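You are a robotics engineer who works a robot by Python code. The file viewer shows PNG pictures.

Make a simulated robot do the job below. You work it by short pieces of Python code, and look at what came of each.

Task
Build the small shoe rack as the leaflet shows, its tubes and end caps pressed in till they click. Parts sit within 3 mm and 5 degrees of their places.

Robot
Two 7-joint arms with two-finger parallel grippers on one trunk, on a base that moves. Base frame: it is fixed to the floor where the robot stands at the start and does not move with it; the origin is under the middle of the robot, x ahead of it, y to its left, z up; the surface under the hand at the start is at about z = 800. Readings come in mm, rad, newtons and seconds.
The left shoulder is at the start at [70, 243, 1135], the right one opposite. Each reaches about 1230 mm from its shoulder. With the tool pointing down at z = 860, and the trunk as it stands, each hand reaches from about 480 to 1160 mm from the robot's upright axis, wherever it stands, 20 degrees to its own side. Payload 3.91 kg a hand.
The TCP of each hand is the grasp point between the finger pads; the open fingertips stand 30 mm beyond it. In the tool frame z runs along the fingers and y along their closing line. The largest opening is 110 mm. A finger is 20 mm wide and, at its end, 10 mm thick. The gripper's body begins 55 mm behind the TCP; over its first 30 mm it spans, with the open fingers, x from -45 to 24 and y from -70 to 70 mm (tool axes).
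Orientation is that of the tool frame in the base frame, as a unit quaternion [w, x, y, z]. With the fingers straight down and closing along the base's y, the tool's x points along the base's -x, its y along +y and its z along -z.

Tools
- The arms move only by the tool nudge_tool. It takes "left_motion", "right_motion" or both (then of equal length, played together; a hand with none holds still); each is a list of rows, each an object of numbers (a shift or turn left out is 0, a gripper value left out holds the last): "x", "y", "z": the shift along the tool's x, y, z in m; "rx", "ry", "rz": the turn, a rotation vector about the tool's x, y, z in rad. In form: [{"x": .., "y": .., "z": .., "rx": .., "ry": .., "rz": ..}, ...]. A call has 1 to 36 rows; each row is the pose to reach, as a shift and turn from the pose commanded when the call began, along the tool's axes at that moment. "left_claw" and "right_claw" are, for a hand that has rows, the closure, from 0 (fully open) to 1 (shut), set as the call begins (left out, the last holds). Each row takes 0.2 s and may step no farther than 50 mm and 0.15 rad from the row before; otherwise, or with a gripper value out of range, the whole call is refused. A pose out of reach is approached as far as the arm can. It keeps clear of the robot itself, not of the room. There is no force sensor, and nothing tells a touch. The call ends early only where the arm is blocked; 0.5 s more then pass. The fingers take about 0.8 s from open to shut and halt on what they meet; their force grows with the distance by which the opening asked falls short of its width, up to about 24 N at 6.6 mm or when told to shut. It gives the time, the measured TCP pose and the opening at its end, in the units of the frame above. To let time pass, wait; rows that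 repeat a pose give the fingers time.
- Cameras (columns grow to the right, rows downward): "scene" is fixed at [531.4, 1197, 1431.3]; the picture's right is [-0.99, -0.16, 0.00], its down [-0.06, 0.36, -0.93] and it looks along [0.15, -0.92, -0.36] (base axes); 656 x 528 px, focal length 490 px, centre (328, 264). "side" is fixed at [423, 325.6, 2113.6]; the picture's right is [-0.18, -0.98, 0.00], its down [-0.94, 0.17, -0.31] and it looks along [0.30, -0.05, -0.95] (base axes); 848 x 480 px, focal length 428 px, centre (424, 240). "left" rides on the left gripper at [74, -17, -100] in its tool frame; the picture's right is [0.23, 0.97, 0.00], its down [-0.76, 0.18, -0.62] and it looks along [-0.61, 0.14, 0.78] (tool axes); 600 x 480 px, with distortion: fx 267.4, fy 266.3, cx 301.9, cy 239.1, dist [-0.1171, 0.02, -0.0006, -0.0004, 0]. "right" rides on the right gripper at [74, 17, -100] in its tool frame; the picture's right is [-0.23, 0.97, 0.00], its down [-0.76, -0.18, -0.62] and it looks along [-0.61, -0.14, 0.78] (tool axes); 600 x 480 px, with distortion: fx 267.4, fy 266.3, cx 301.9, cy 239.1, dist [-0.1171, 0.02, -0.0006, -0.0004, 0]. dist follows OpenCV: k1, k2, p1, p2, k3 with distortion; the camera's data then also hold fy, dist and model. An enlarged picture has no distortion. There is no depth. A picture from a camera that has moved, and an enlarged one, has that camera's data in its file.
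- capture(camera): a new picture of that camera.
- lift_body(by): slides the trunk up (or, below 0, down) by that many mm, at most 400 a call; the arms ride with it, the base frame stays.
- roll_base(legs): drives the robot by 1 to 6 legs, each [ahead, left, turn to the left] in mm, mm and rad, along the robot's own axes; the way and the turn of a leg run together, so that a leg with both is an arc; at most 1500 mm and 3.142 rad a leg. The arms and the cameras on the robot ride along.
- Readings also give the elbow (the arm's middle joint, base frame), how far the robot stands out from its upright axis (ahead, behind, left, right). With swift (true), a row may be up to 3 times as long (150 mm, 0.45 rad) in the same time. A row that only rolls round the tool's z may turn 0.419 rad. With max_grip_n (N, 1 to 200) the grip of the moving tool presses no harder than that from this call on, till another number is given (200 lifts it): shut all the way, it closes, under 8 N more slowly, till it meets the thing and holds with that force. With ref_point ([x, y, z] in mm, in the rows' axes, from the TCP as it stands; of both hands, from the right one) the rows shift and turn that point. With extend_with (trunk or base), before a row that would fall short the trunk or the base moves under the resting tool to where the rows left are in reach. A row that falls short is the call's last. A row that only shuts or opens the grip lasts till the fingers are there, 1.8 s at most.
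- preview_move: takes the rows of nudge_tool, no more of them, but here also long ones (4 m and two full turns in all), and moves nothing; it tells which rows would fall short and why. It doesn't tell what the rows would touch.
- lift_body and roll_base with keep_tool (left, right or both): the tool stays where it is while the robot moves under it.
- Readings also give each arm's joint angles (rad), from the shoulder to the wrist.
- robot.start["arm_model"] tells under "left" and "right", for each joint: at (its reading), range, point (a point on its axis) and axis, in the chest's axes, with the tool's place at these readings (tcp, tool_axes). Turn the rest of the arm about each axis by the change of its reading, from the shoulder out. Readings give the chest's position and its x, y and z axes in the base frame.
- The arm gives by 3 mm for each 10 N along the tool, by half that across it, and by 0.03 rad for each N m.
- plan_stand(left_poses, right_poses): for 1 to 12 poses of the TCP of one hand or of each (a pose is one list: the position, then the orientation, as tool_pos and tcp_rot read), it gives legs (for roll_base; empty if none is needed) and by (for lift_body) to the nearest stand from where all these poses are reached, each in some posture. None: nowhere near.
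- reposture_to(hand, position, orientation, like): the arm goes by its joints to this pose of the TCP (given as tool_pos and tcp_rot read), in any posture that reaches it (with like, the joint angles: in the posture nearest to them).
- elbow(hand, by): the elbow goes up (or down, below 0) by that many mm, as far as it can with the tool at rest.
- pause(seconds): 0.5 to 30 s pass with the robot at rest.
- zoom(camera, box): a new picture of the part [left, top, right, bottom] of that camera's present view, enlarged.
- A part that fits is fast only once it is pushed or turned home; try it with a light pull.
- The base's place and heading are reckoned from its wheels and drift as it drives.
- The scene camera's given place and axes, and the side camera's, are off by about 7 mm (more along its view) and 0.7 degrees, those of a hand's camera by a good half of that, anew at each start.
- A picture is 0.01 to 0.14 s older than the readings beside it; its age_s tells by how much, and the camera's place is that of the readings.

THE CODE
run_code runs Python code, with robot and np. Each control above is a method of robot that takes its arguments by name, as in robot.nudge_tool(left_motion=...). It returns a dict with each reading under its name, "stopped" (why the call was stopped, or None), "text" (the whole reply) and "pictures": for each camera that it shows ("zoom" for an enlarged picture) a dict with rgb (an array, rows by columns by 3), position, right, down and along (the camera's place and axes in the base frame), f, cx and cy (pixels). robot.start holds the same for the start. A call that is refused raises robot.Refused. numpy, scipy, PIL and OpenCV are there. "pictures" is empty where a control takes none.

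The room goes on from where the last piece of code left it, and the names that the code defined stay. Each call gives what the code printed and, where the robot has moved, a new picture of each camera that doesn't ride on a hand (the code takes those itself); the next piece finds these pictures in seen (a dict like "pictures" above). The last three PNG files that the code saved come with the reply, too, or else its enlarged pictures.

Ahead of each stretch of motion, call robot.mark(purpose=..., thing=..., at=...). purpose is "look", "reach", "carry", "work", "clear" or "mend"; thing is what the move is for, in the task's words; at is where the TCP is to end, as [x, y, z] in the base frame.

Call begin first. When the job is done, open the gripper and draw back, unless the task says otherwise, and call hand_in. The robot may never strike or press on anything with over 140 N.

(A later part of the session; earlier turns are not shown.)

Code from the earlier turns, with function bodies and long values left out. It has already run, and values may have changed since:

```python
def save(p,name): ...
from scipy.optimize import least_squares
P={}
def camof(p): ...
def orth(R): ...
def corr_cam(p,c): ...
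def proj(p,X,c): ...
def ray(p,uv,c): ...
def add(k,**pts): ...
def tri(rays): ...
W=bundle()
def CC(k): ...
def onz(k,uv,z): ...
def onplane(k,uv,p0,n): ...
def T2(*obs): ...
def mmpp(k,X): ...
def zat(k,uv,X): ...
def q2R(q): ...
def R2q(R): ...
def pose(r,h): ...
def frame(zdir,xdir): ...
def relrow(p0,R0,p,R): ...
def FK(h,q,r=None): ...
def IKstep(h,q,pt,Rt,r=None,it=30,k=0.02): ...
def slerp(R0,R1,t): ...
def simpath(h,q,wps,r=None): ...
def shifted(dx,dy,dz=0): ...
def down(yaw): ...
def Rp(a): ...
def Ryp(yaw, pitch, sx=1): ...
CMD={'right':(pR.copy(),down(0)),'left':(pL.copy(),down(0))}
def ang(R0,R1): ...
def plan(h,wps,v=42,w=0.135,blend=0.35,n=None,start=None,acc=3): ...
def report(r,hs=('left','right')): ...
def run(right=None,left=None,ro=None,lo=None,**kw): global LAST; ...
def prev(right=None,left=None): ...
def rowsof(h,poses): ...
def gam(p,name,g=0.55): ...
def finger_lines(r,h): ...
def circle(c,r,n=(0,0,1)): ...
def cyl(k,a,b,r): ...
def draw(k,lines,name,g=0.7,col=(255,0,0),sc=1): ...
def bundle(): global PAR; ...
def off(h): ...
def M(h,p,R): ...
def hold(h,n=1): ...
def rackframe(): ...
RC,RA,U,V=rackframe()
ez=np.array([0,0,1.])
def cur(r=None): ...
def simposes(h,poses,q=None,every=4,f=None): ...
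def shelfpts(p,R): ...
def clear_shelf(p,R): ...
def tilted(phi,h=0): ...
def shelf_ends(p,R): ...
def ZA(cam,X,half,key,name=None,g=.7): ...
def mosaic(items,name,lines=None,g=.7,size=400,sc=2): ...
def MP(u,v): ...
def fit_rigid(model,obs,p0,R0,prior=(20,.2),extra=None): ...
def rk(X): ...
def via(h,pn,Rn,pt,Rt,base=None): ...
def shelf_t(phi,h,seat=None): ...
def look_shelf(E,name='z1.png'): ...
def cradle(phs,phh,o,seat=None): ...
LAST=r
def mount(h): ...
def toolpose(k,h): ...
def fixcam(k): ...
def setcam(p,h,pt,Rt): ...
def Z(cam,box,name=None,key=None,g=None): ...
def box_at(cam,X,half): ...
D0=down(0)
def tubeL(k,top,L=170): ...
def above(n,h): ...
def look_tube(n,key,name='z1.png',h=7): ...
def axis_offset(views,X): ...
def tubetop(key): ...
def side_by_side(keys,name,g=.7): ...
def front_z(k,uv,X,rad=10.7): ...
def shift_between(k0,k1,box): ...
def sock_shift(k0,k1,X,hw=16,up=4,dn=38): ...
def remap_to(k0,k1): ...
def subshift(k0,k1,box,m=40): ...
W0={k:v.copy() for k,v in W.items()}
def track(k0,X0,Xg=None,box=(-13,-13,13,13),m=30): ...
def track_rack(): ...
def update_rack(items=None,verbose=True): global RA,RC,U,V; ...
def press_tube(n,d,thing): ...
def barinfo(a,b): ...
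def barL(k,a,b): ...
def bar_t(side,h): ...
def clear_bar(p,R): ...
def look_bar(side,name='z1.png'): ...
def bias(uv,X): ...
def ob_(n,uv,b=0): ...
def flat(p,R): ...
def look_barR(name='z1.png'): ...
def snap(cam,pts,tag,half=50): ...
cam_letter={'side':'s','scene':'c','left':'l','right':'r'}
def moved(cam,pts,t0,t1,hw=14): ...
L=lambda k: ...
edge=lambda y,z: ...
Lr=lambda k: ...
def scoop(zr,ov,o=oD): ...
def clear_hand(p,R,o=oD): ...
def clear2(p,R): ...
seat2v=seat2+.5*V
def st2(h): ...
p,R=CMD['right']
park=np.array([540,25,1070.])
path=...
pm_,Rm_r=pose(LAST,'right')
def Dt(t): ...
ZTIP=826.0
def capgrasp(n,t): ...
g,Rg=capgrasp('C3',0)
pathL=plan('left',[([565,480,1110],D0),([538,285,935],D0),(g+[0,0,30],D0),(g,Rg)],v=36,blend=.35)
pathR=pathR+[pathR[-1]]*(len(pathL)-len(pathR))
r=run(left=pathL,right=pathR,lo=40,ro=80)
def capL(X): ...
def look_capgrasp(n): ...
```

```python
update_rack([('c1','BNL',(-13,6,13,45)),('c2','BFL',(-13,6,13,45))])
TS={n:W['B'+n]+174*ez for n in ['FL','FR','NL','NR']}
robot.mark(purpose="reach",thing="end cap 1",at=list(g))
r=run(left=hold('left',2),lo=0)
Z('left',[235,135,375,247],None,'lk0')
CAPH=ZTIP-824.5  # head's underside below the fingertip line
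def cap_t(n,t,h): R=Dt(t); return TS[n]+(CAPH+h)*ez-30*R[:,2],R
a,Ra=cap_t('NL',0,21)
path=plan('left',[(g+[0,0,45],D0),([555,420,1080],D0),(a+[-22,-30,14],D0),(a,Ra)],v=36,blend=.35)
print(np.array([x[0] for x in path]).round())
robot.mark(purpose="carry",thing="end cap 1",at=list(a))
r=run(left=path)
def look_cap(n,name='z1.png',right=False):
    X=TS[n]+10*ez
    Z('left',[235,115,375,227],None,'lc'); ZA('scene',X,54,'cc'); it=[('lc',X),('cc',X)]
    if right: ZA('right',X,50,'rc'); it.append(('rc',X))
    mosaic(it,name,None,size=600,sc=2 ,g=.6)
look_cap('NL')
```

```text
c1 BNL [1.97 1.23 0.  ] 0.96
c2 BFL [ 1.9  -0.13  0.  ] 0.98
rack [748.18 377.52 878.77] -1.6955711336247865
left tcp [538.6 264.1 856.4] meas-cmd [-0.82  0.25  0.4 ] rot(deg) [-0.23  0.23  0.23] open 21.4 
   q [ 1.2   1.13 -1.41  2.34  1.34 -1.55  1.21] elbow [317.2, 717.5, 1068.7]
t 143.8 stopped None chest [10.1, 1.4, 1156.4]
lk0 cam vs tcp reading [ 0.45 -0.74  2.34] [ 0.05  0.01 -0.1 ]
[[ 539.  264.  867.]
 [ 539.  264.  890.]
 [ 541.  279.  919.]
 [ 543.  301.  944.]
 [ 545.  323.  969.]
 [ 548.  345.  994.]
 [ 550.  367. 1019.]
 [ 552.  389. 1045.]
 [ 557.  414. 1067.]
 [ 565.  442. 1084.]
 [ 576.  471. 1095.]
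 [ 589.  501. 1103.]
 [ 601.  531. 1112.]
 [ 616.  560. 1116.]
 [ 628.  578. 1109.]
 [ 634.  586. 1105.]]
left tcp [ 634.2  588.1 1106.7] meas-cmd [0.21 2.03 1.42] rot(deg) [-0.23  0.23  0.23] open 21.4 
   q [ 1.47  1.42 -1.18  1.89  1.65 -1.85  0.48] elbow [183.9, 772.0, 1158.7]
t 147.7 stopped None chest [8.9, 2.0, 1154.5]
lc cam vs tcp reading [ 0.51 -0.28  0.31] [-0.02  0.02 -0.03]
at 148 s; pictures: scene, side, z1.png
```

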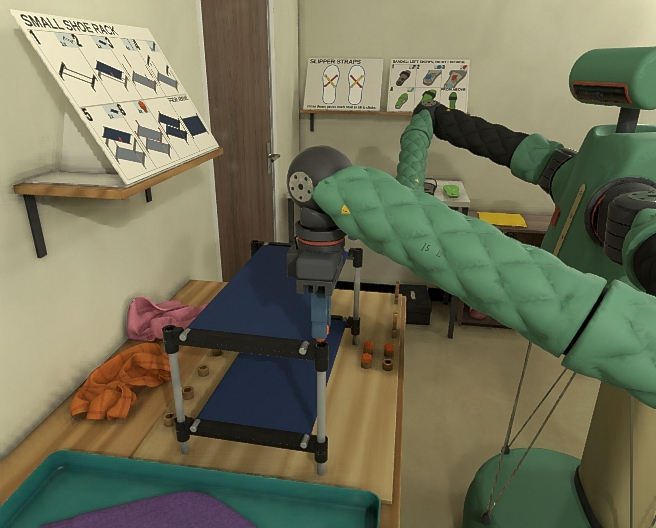

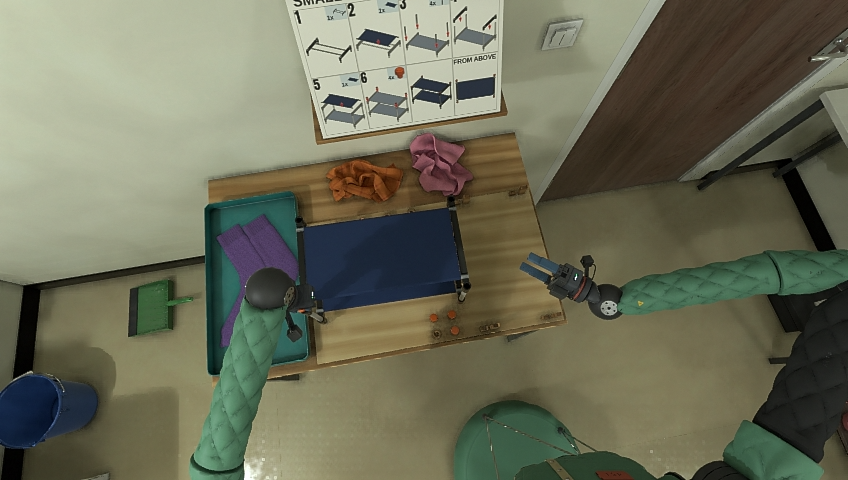

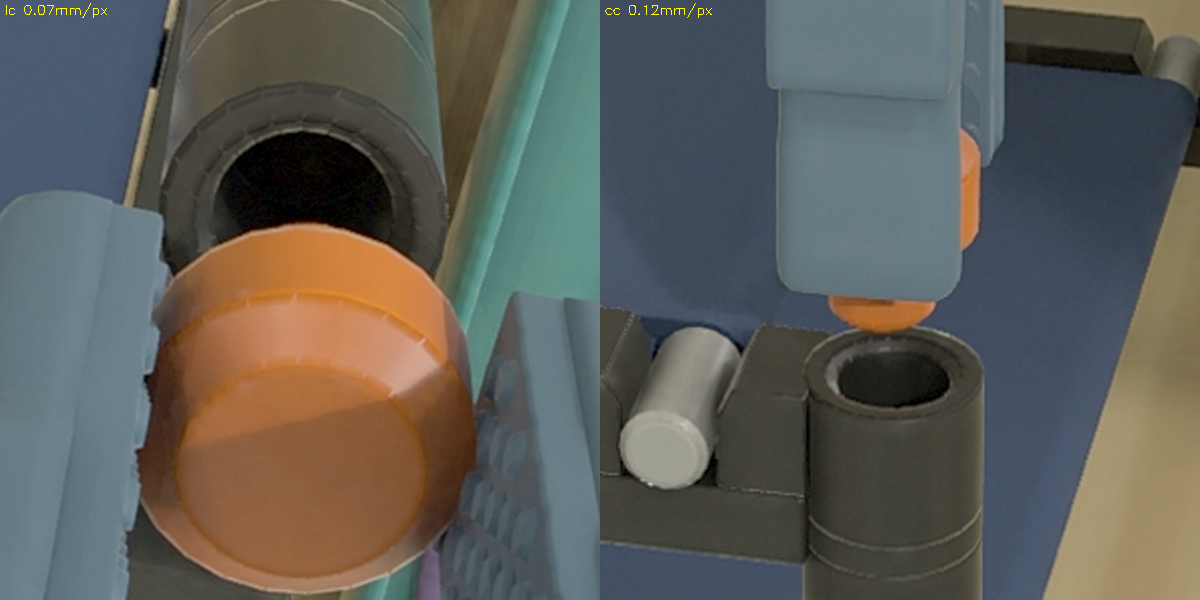

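```python
def cap_offset(n,pts,axs,h0=21):
    "pts: (cap top centre px, socket centre px); axs: (a point on the cap axis px, socket centre px)"
    X=TS[n]
    def res(D):
        r=[]
        for a,c in pts:
            k,u=MP(*a); b=bias(c,X); r+=list((proj(P[k],X+D+11*ez,CC(k))+b-u)*mmpp(k,X)/.25)
        for a,c in axs:
            k,u=MP(*a); b=bias(c,X); p0=proj(P[k],X+D,CC(k))+b; t=proj(P[k],X+D+ez,CC(k))+b-p0; t/=np.linalg.norm(t)
            r.append(((u-p0)@np.array([t[1],-t[0]]))*mmpp(k,X)/.25)
        return np.r_[r,(D[2]-h0)/1.2]
    s=least_squares(res,[0,0,h0]); print('resid',s.fun*.25); return s.x
D=cap_offset('NL',[((302,466),(304,208))],[((882,305),(895,372))]); print(D)
print('stem tip z over socket',rk(onplane(*MP(882,305),TS['NL']+[D[0],D[1],0],[0,1,0]))[2]-174)
```

```text
resid [ 0.   -0.06 -0.06  0.18]
[ 1.56  0.77 21.86]
stem tip z over socket 9.551867281829459
at 148 s; pictures: none, as the robot has not moved
```

```python
def press_cap(n,D,thing,t=0,over=9):
    p,R=CMD['left']; p1=p-[D[0],D[1],0]; h=D[2]
    robot.mark(purpose="work",thing=thing,at=list(p1-h*ez))
    lat=lambda x: np.array([max(0,x-h)*0.25*np.sin(2*t),0,0])
    r=run(left=[(p1-x*ez+lat(x),R) for x in (2,6,10.5,15,19.5,h+2,h+over-3,h+over-1,h+over)])
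    return p1-h*ez
seatp=press_cap('NL',D,'end cap 1')
def seat_view(n,name,right=False):
    X=TS[n]; Z('left',[235,115,375,227],None,'lc'); ZA('scene',X,54,'cc'); it=[('lc',X),('cc',X)]
    if right: ZA('right',X,50,'rc'); it.append(('rc',X))
    mosaic(it,name,None,size=600,sc=2,g=.6)
seat_view('NL','z1.png')
```

```text
left tcp [ 633.   587.  1083.7] meas-cmd [0.57 1.7  9.29] rot(deg) [ 0.   -0.34 -0.11] open 21.4 
   q [ 1.44  1.44 -1.19  1.91  1.63 -1.8   0.47] elbow [178.1, 775.1, 1157.1]
t 149.7 stopped None chest [6.6, 1.3, 1154.4]
lc cam vs tcp reading [-0.87 -2.41 -0.7 ] [-0.06  0.02 -0.12]
at 150 s; pictures: scene, side, z1.png
```

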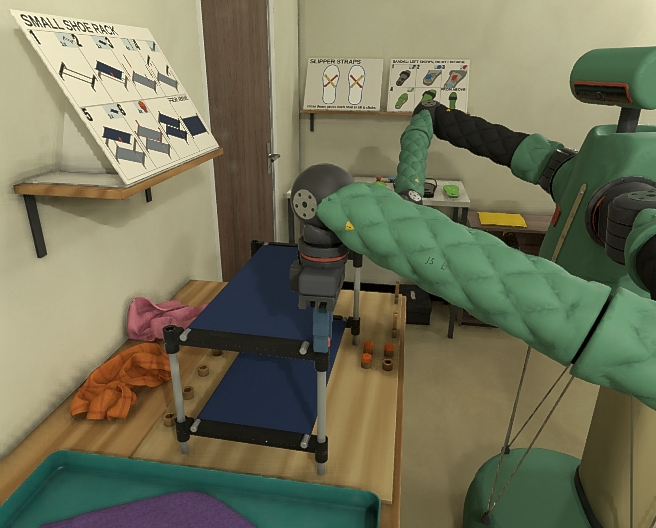

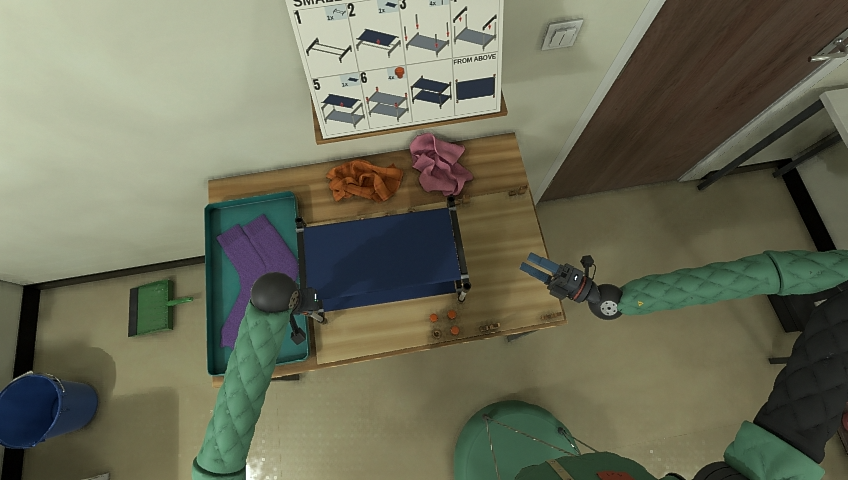

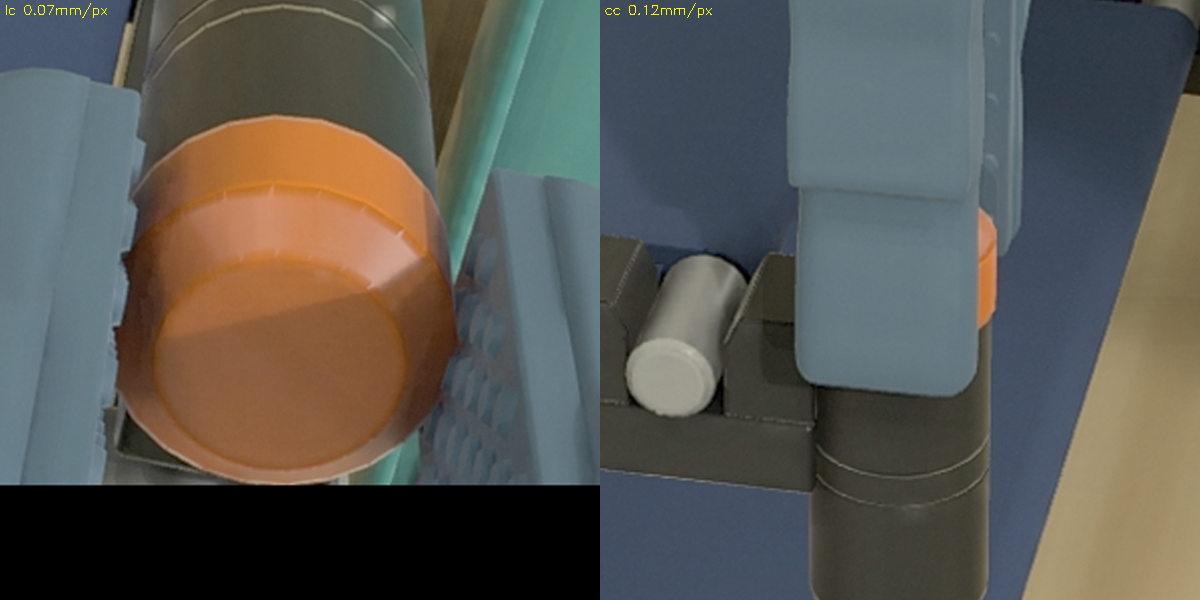

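```python
def pull_cap(n,thing,t=0,up=11.3,cams=('scene',)):
    X=TS[n]; pT,RT=pose(LAST,'left')
    pts_={'socket':X-27*ez,'base':W['B'+n]-25*ez,'hand':pT+RT@[0,22,-2]}
    for c in cams: snap(c,pts_,'a')
    Z('left',[235,115,375,247],None,'lpa')
    p,R=CMD['left']; robot.mark(purpose="work",thing=thing,at=list(p+up*ez))
    lat=lambda x: np.array([-x*0.25*np.sin(2*t),0,0])
    r=run(left=[(p+x*ez+lat(min(x,9)),R) for x in (4,8,up-1.2,up)])
    for c in cams: snap(c,pts_,'b'); print(c,'rose by',moved(c,pts_,'a','b',hw=11))
    Z('left',[235,115,375,247],None,'lpb')
    side_by_side(['lpa','lpb'],'z1.png',.6); k=cam_letter[cams[0]]; side_by_side([k+'asocket',k+'bsocket'],'z2.png',.6)
pull_cap('NL','end cap 1')
```

```text
left tcp [ 632.6  585.  1085.7] meas-cmd [ 0.17 -0.3  -0.01] rot(deg) [ 0.    0.11 -0.23] open 21.4 
   q [ 1.44  1.44 -1.18  1.91  1.64 -1.82  0.48] elbow [177.2, 774.5, 1154.2]
t 151.2 stopped None chest [8.7, 3.0, 1154.3]
scene rose by {'socket': (3.02, 0.9), 'base': (0.44, 0.96), 'hand': (3.09, 0.98)}
lpb cam vs tcp reading [0.02 0.51 0.48] [0.07 0.07 0.06]
at 151 s; pictures: scene, side, z1.png, z2.png
```

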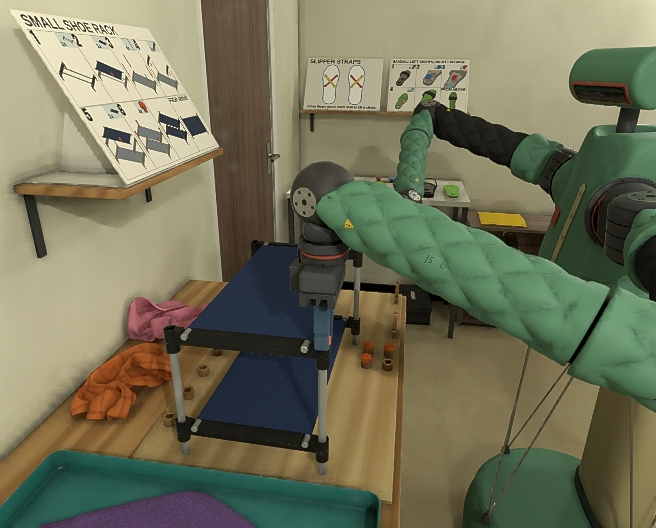

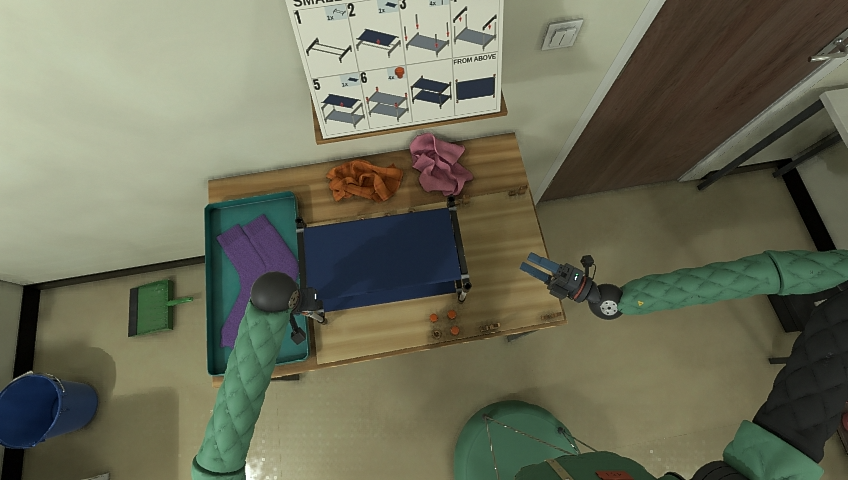

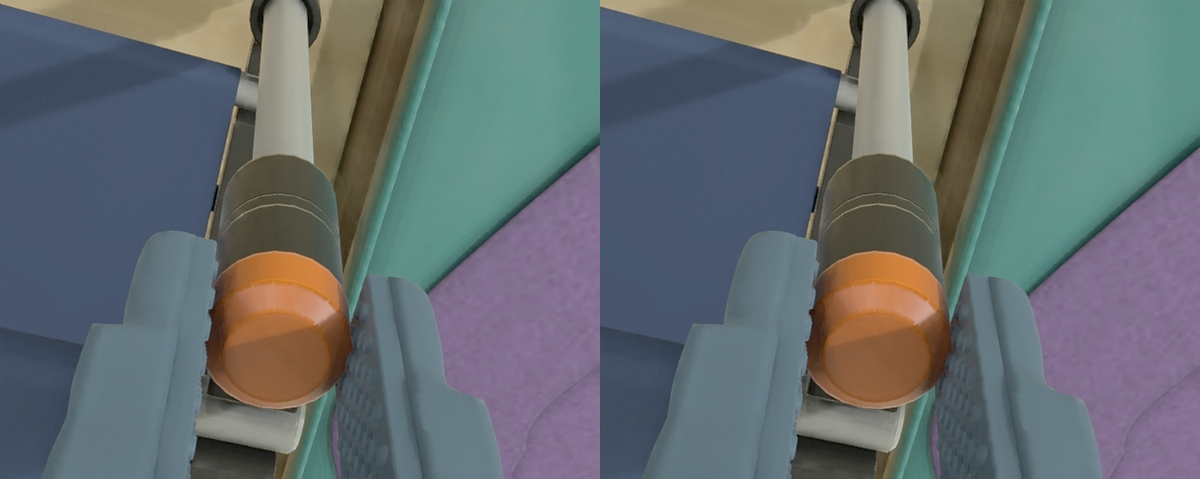

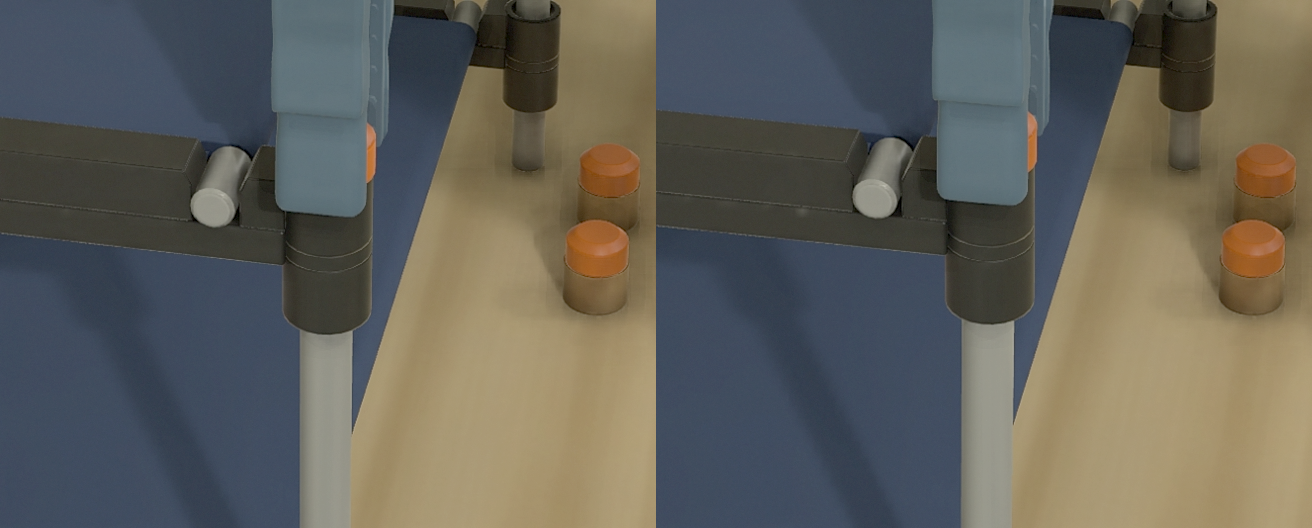

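```python
def reseat(thing):
    p,R=CMD['left']; robot.mark(purpose="work",thing=thing,at=list(p-3*ez))
    return run(left=[(p-x*ez,R) for x in (2.5,5,6)])
def clear_rack(p,R):
    "least distance of hand parts from the upper shelf and the near tubes"
    g_=lambda xs,ys,zs:[[x,y,z] for x in xs for y in ys for z in zs]
    Q=g_((-10,10),(-35,-20,0,20,35),(30,0,-40))+g_((-24,24),(-58,-30,0,30,58),(-55,-85,-115))+g_((-45,),(-21,0,21),(-70,-90,-112))
    X=p+np.array(Q,float)@R.T; rad=np.zeros(len(X)); X=np.vstack([X,p+R@[0,0,-190],p+R@[0,0,-140],p+R@[88,-20,-105]]); rad=np.r_[rad,46,36,22]
    L_=np.c_[(X-RC)@U,(X-RC)@V,X[:,2]]; d=1e9
    for c,hs in [((0,0,1045),(101,215,7)),((0,0,871),(101,215,7))]+[((su*120,sv*205,936),(12,12,128)) for su in(1,-1) for sv in (1,-1)]:
        d=min(d,(np.linalg.norm(np.maximum(np.abs(L_-c)-hs,0),axis=1)-rad).min())
    return round(d)
reseat('end cap 1')
t1=np.radians(6); g,Rg=capgrasp('C1',t1); g=g+[.5,0,0]
p,R=CMD['left']
path=hold('left',2)+plan('left',[(p+[0,0,42],R),([560,450,1095],Dt(t1/2)),([568,280,935],Rg),(g+[0,0,32],Rg),(g,Rg)],v=36,blend=.35)
print([clear_rack(*x) for x in path]); print(np.array([x[0] for x in path[:7]]).round())
robot.mark(purpose="reach",thing="end cap 2",at=list(g))
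r=run(left=path,lo=40)
look_capgrasp('C1')
ZA('scene',TS['NL']-10*ez,54,'cc'); ZA('scene',TS['FL']-10*ez,54,'cc2'); update_rack([('c1','BNL',(-13,6,13,45)),('c2','BFL',(-13,6,13,45))])
TS={n:W['B'+n]+174*ez for n in ['FL','FR','NL','NR']}
mosaic([('cc2',TS['FL']-10*ez),('cc',TS['NL']-10*ez)],'z3.png',[circle(TS[n]+dz*ez,r_) for n in ('NL','FL') for dz,r_ in ((-40,10.7),(11,8.7))],size=500)
```

```text
left tcp [ 632.1  584.1 1083.2] meas-cmd [-0.33 -1.2   3.49] rot(deg) [ 0.11 -0.11 -0.23] open 21.4 
   q [ 1.44  1.44 -1.18  1.92  1.64 -1.81  0.48] elbow [175.1, 776.0, 1154.5]
t 152.1 stopped None chest [8.3, 3.5, 1154.4]
[0, 0, 0, 21, 22, 26, 57, 69, 73, 75, 64, 48, 41, 41, 36, 21, 19, 19]
[[ 632.  585. 1080.]
 [ 632.  585. 1080.]
 [ 632.  585. 1092.]
 [ 632.  584. 1115.]
 [ 615.  554. 1115.]
 [ 599.  522. 1109.]
 [ 582.  491. 1103.]]
left tcp [584.9 262.3 856.3] meas-cmd [ 0.29 -1.05  0.46] rot(deg) [-0.24  0.04  0.22] open 39.7 
   q [ 1.22  1.1  -1.41  2.29  1.25 -1.52  1.18] elbow [330.3, 708.7, 1064.9]
t 156.7 stopped None chest [9.3, 1.7, 1153.5]
lg cam vs tcp reading [0.81 0.65 1.22] [-0.05  0.08 -0.07]
tool [585.31 262.62 856.91]
c1 BNL [0.38 0.47 0.  ] 0.98
c2 BFL [0.33 0.01 0.  ] 0.98
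rack [747.38 377.19 878.77] -1.4785570878124077
at 157 s; pictures: scene, side, z1.png, z2.png, z3.png
```

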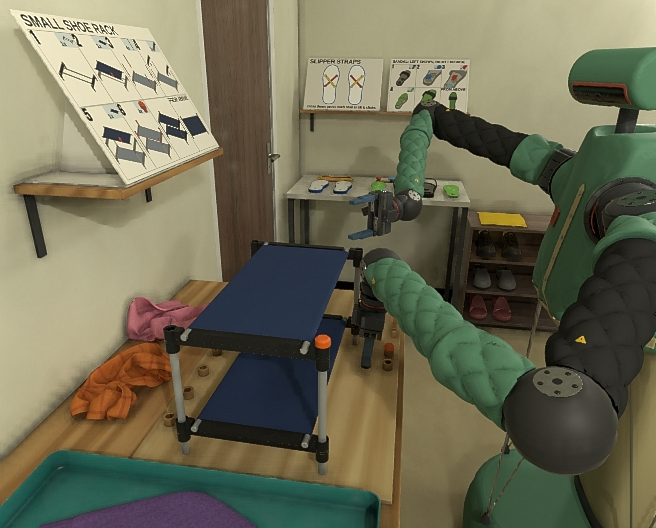

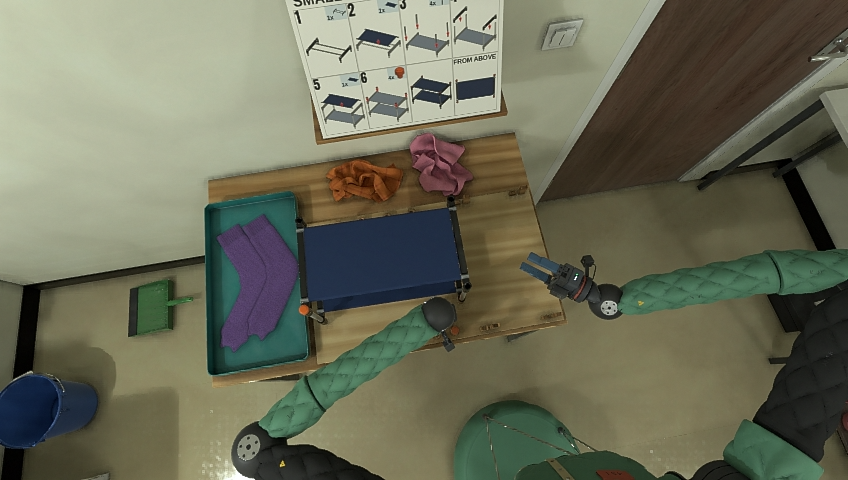

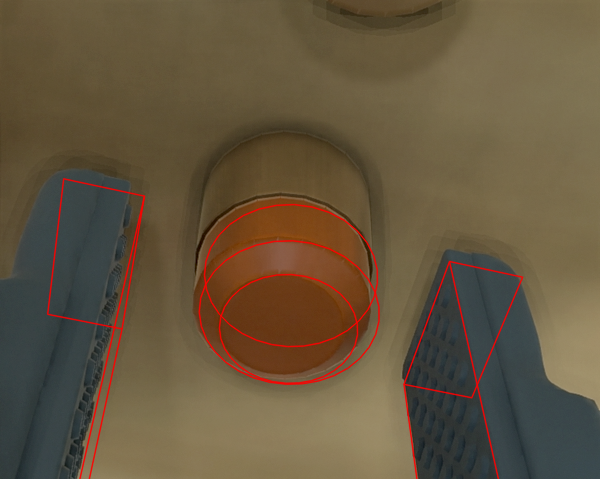

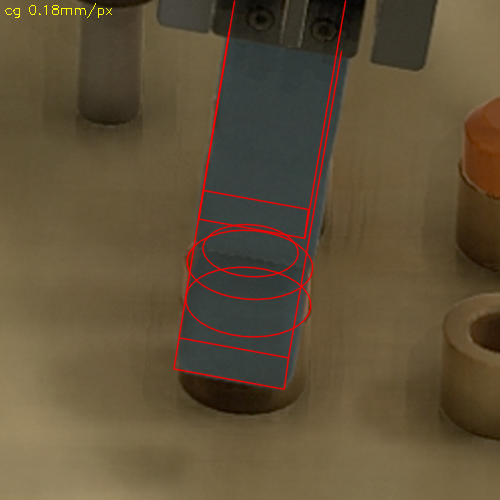

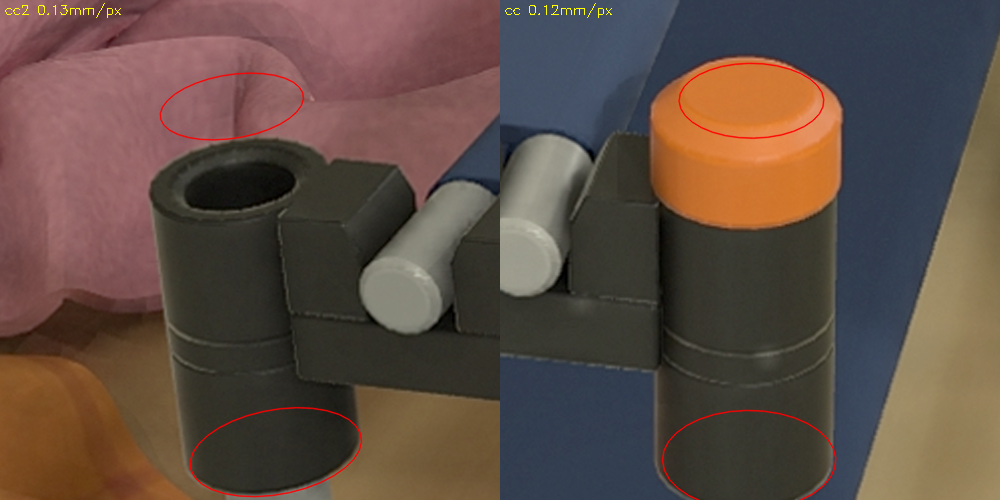

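```python
robot.mark(purpose="reach",thing="end cap 2",at=list(g))
r=run(left=hold('left',2),lo=0)
a,Ra=cap_t('FL',t1,20); a=a+[-.5,-.5,0]
path=plan('left',[(g+[0,0,42],Rg),([575,320,1085],Rg),([680,420,1135],Rg),(a+[-25,-22,14],Ra),(a,Ra)],v=38,blend=.35)
print([clear_rack(*x) for x in path]); prev(left=path)
robot.mark(purpose="carry",thing="end cap 2",at=list(a))
r=run(left=path)
def look_cap(n,name='z1.png',right=False):
    X=TS[n]+12*ez
    Z('left',[225,105,385,233],None,'lc'); ZA('scene',X,54,'cc'); it=[('lc',X),('cc',X)]
    if right: ZA('right',X,50,'rc'); it.append(('rc',X))
    mosaic(it,name,None,size=600,sc=2 ,g=.6)
look_cap('FL')
```

```text
left tcp [585.3 263.1 855.5] meas-cmd [ 0.69 -0.25 -0.34] rot(deg) [-0.12  0.16  0.11] open 21.6 
   q [ 1.22  1.1  -1.41  2.29  1.25 -1.51  1.18] elbow [332.4, 708.4, 1064.0]
t 157.7 stopped None chest [9.3, 1.8, 1153.5]
[19, 20, 27, 25, 35, 56, 49, 36, 28, 37, 45, 49, 47, 44, 41, 38, 25, 15, 9]
every row is in reach
left tcp [ 870.9  578.8 1103.5] meas-cmd [ 1.59  0.07 -0.61] rot(deg) [ 0.01  0.04 -0.11] open 21.6 
   q [ 1.5   1.03 -1.17  1.38  1.43 -1.79  0.31] elbow [376.8, 688.9, 1148.4]
t 162.0 stopped None chest [10.0, 3.1, 1154.3]
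lc cam vs tcp reading [-0.93  0.84  1.03] [ 0.04 -0.06  0.16]
at 162 s; pictures: scene, side, z1.png
```

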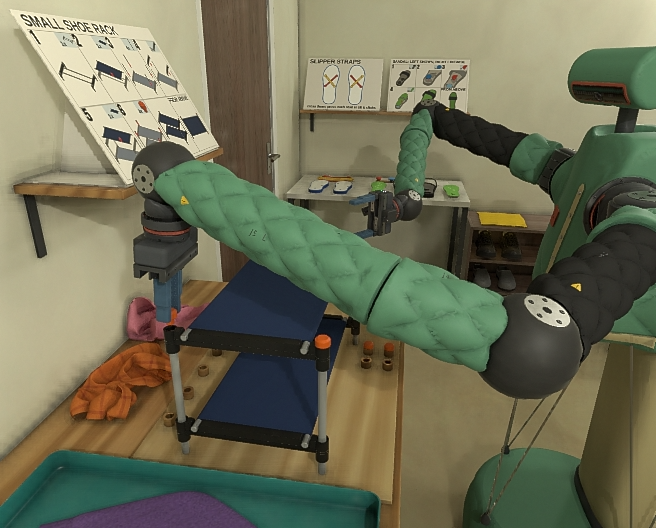

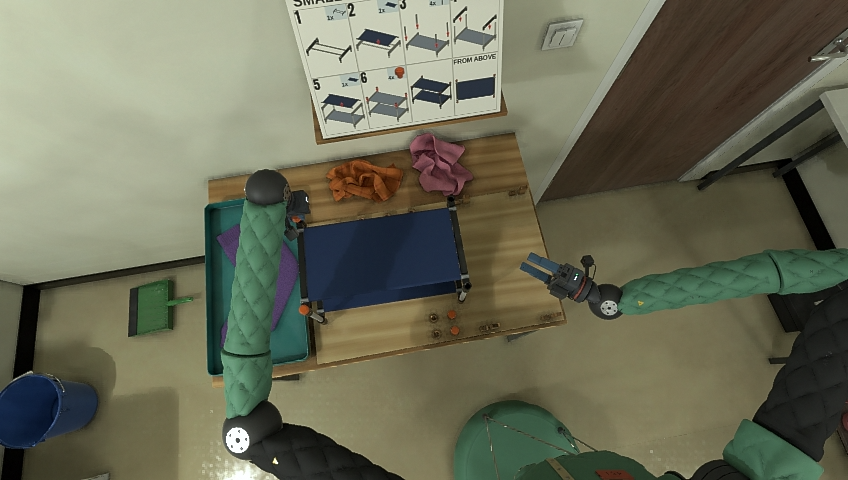

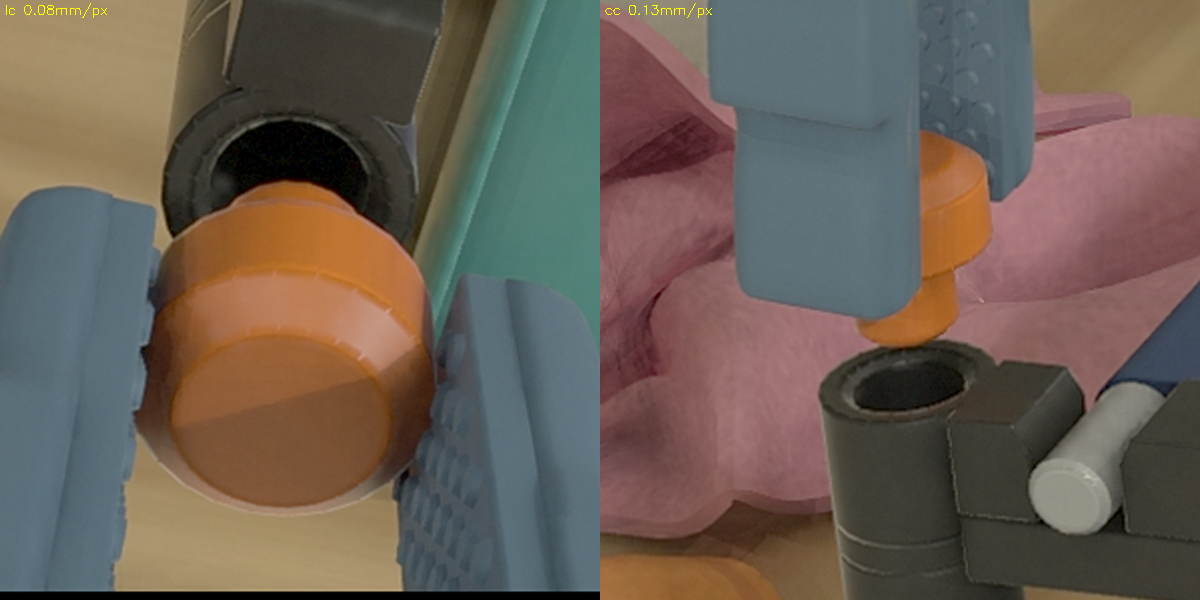

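```python
D=cap_offset('FL',[((280,420),(290,191))],[((908,312),(906,381))],h0=20.5); print(D)
assert np.abs(D[:2]).max()<3
seatp=press_cap('FL',D,'end cap 2',t1)
seat_view('FL','z3.png')
pull_cap('FL','end cap 2',t1)
```

```text
resid [-0.01 -0.04 -0.04  0.16]
[-1.32 -0.2  21.25]
left tcp [ 870.8  579.1 1083.3] meas-cmd [-0.3   0.18  9.44] rot(deg) [ 0.11 -0.42  0.01] open 21.6 
   q [ 1.52  1.05 -1.25  1.38  1.45 -1.72  0.31] elbow [369.3, 694.0, 1150.0]
t 163.8 stopped None chest [8.2, 1.8, 1154.8]
lc cam vs tcp reading [-0.78 -0.11  1.7 ] [0.07 0.04 0.13]
left tcp [ 869.8  578.6 1086.8] meas-cmd [-0.83 -0.32  1.64] rot(deg) [ 0.1  -0.19  0.23] open 21.6 
   q [ 1.52  1.05 -1.24  1.39  1.45 -1.74  0.32] elbow [369.3, 694.0, 1150.0]
t 165.3 stopped None chest [11.1, 1.2, 1155.2]
scene rose by {'socket': (1.76, 0.97), 'base': (0.01, 0.97), 'hand': (1.58, 0.84)}
lpb cam vs tcp reading [ 0.16  0.19 -0.38] [-0.08  0.03 -0.13]
at 165 s; pictures: scene, side, z3.png, z1.png, z2.png
```

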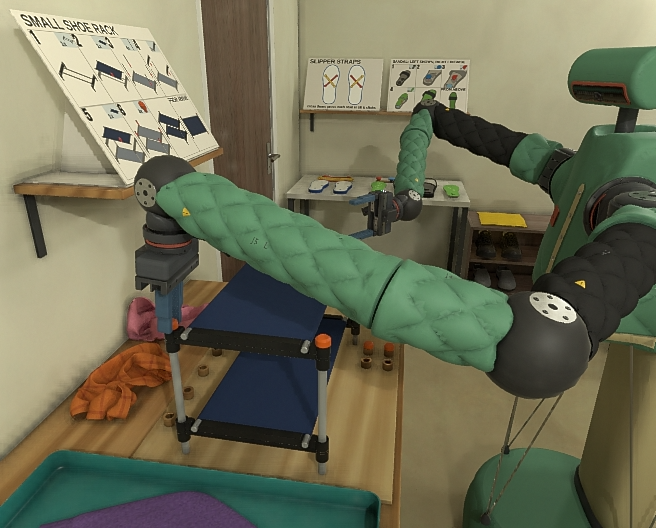

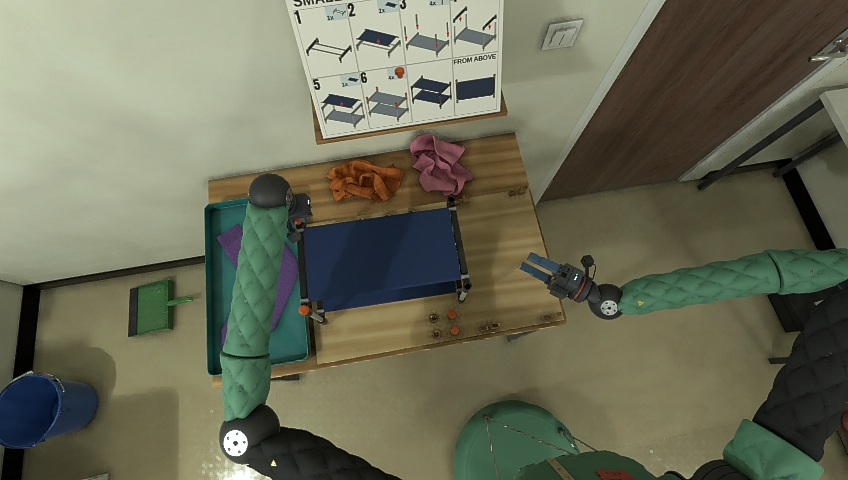

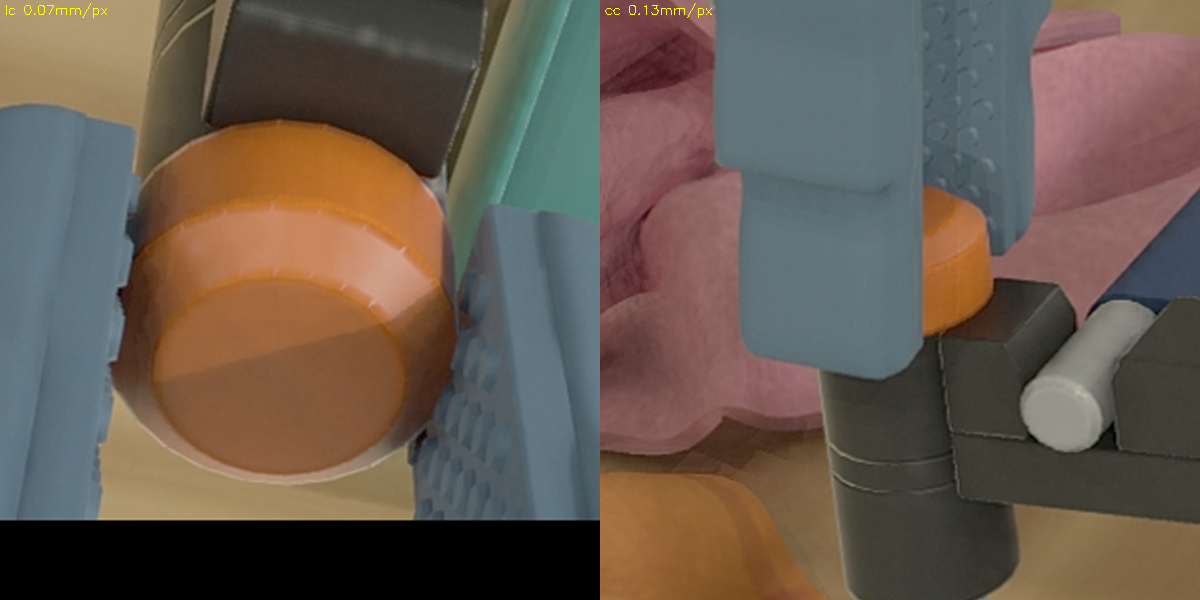

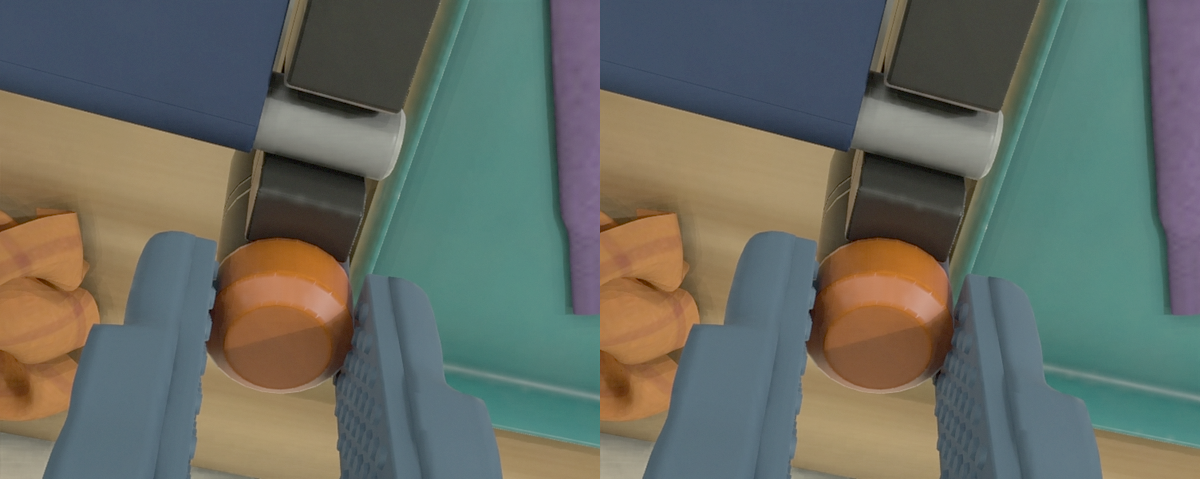

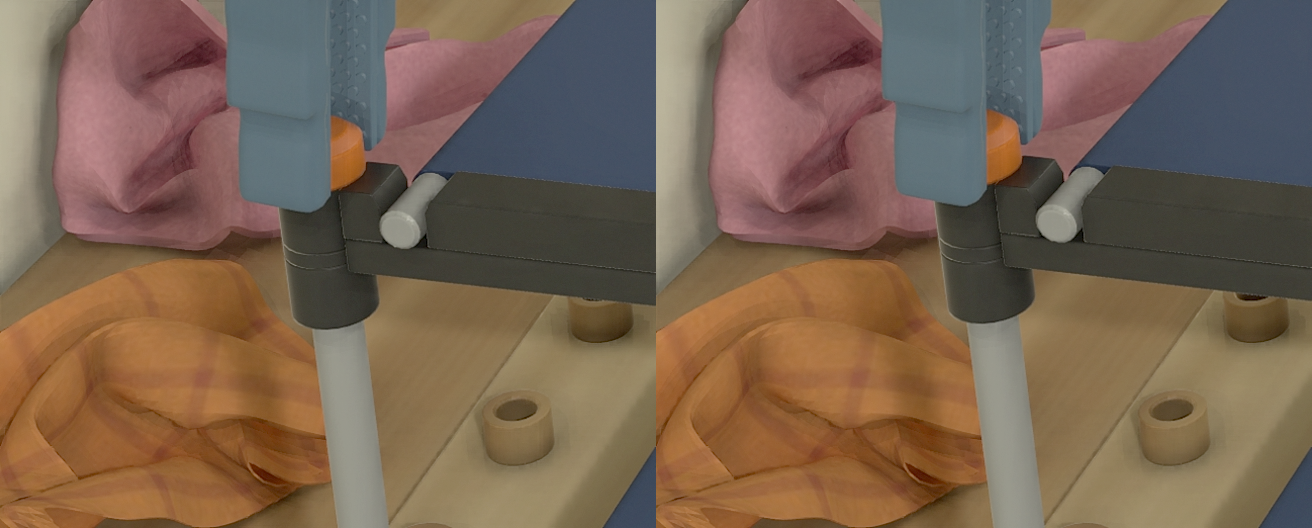

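```python
def reseat(thing,d=(2,4,5)):
    p,R=CMD['left']; robot.mark(purpose="work",thing=thing,at=list(p-2*ez))
    return run(left=[(p-x*ez,R) for x in d])
t2=np.radians(14); g,Rg=capgrasp('C2',t2); g=g+[.3,.3,0]
p,R=CMD['left']; p=p-5*ez
path=plan('left',[(p+[-3,-3,45],R),([680,410,1130],Dt(t1+.04)),([575,310,1085],Dt(t2)),([562,228,935],Rg),(g+[-2,0,32],Rg),(g,Rg)],v=38,blend=.35,start=(p,R))
cl=[clear_rack(*x) for x in path]; print(cl); assert min(cl[2:])>10
reseat('end cap 2')
path=hold('left',2)+path; prev(left=path)
robot.mark(purpose="reach",thing="end cap 3",at=list(g))
r=run(left=path,lo=40)
look_capgrasp('C2')
```

```text
[0, 21, 33, 44, 44, 45, 46, 46, 42, 35, 29, 30, 43, 55, 45, 36, 34, 23, 8, 4, 4]
Traceback (most recent call last):
  File "code94", line 8, in <module>
    cl=[clear_rack(*x) for x in path]; print(cl); assert min(cl[2:])>10
                                                         ^^^^^^^^^^^^^^
AssertionError
at 165 s; pictures: none, as the robot has not moved
```

```python
t2=np.radians(18); g,Rg=capgrasp('C2',t2); g=g+[.3,.3,0]
p,R=CMD['left']; p=p-5*ez
path=plan('left',[(p+[-3,-3,45],R),([680,410,1130],Dt(t1+.06)),([575,310,1085],Dt(t2)),([562,228,935],Rg),(g+[-2,0,32],Rg),(g,Rg)],v=38,blend=.35,start=(p,R))
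cl=[clear_rack(*x) for x in path]; print(cl); assert min(cl[2:])>=9
reseat('end cap 2')
path=hold('left',2)+path; prev(left=path)
robot.mark(purpose="reach",thing="end cap 3",at=list(g))
r=run(left=path,lo=40)
look_capgrasp('C2')
```

```text
[0, 21, 33, 44, 44, 45, 45, 46, 42, 35, 29, 29, 42, 53, 48, 40, 33, 26, 15, 12, 11]
left tcp [ 870.3  578.6 1084. ] meas-cmd [-0.33 -0.32  3.84] rot(deg) [-0.01 -0.07  0.11] open 21.6 
   q [ 1.52  1.05 -1.24  1.39  1.45 -1.73  0.32] elbow [371.2, 691.9, 1150.9]
t 166.3 stopped None chest [10.6, 0.7, 1155.3]
every row is in reach
left tcp [577.5 210.1 855.8] meas-cmd [-0.76  0.8   1.27] rot(deg) [-0.24 -0.06  0.08] open 39.9 
   q [ 1.2   1.03 -1.43  2.38  0.99 -1.51  1.35] elbow [362.0, 685.4, 1047.9]
t 172.2 stopped None chest [10.1, 0.5, 1151.8]
lg cam vs tcp reading [0.85 0.04 1.09] [ 0.22 -0.02  0.02]
tool [577.92 210.12 856.34]
at 172 s; pictures: scene, side, z1.png, z2.png
```

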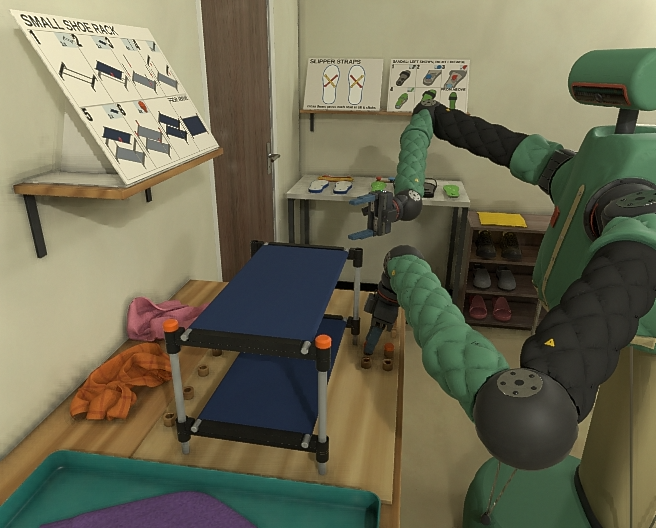

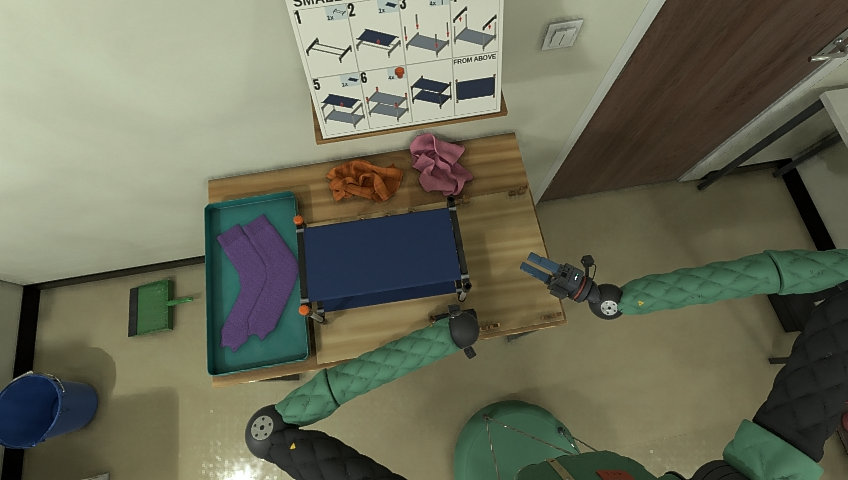

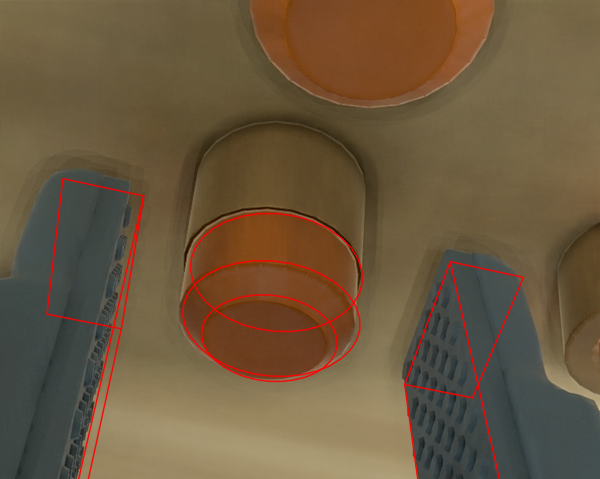

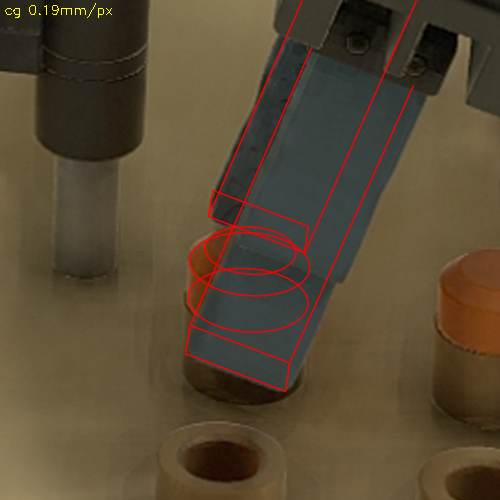

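```python
update_rack([('c1','BNL',(-13,6,13,45)),('c2','BFL',(-13,6,13,45))])
TS={n:W['B'+n]+174*ez for n in ['FL','FR','NL','NR']}
p,R=CMD['left']; g2=p+[.4,-.5,-1.1]
robot.mark(purpose="reach",thing="end cap 3",at=list(g2))
r=run(left=[(g2,R)]*3,lo=0)
a,Ra=cap_t('FR',t2,20)
path=plan('left',[(g2+[0,0,40],Rg),([560,250,960],Rg),([580,275,1105],Rg),([690,240,1135],Rg),(a+[-28,10,14],Ra),(a,Ra)],v=38,blend=.35)
cl=[clear_rack(*x) for x in path]; print(cl); assert min(cl[:-1])>=9; prev(left=path)
robot.mark(purpose="carry",thing="end cap 3",at=list(a))
r=run(left=path)
look_cap('FR',right=True)
```

```text
c1 BNL [0.21 0.41 0.  ] 0.97
c2 BFL [0.17 0.05 0.  ] 0.98
rack [747.29 377.17 878.77] -1.4565012717527328
left tcp [578.3 209.  854.3] meas-cmd [-0.36  0.2   0.87] rot(deg) [-0.11 -0.06 -0.02] open 21.7 
   q [ 1.2   1.03 -1.43  2.38  0.99 -1.51  1.35] elbow [359.7, 682.7, 1045.0]
t 172.9 stopped None chest [9.9, 0.5, 1151.8]
[11, 11, 22, 36, 42, 44, 48, 41, 38, 41, 47, 47, 43, 38, 29, 15, 7]
every row is in reach
left tcp [ 854.1  168.8 1103.4] meas-cmd [ 0.82 -0.17  0.61] rot(deg) [-0.13 -0.06  0.1 ] open 21.7 
   q [ 1.54  0.7  -1.28  1.74  1.31 -1.67  0.99] elbow [506.1, 565.1, 1157.4]
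t 176.9 stopped None chest [11.4, 0.6, 1156.6]
lc cam vs tcp reading [-0.25  1.09  0.77] [ 0.07 -0.02 -0.01]
rc cam vs tcp reading [-0.75 -0.54 -0.67] [ 0.07 -0.04  0.06]
at 177 s; pictures: scene, side, z1.png
```

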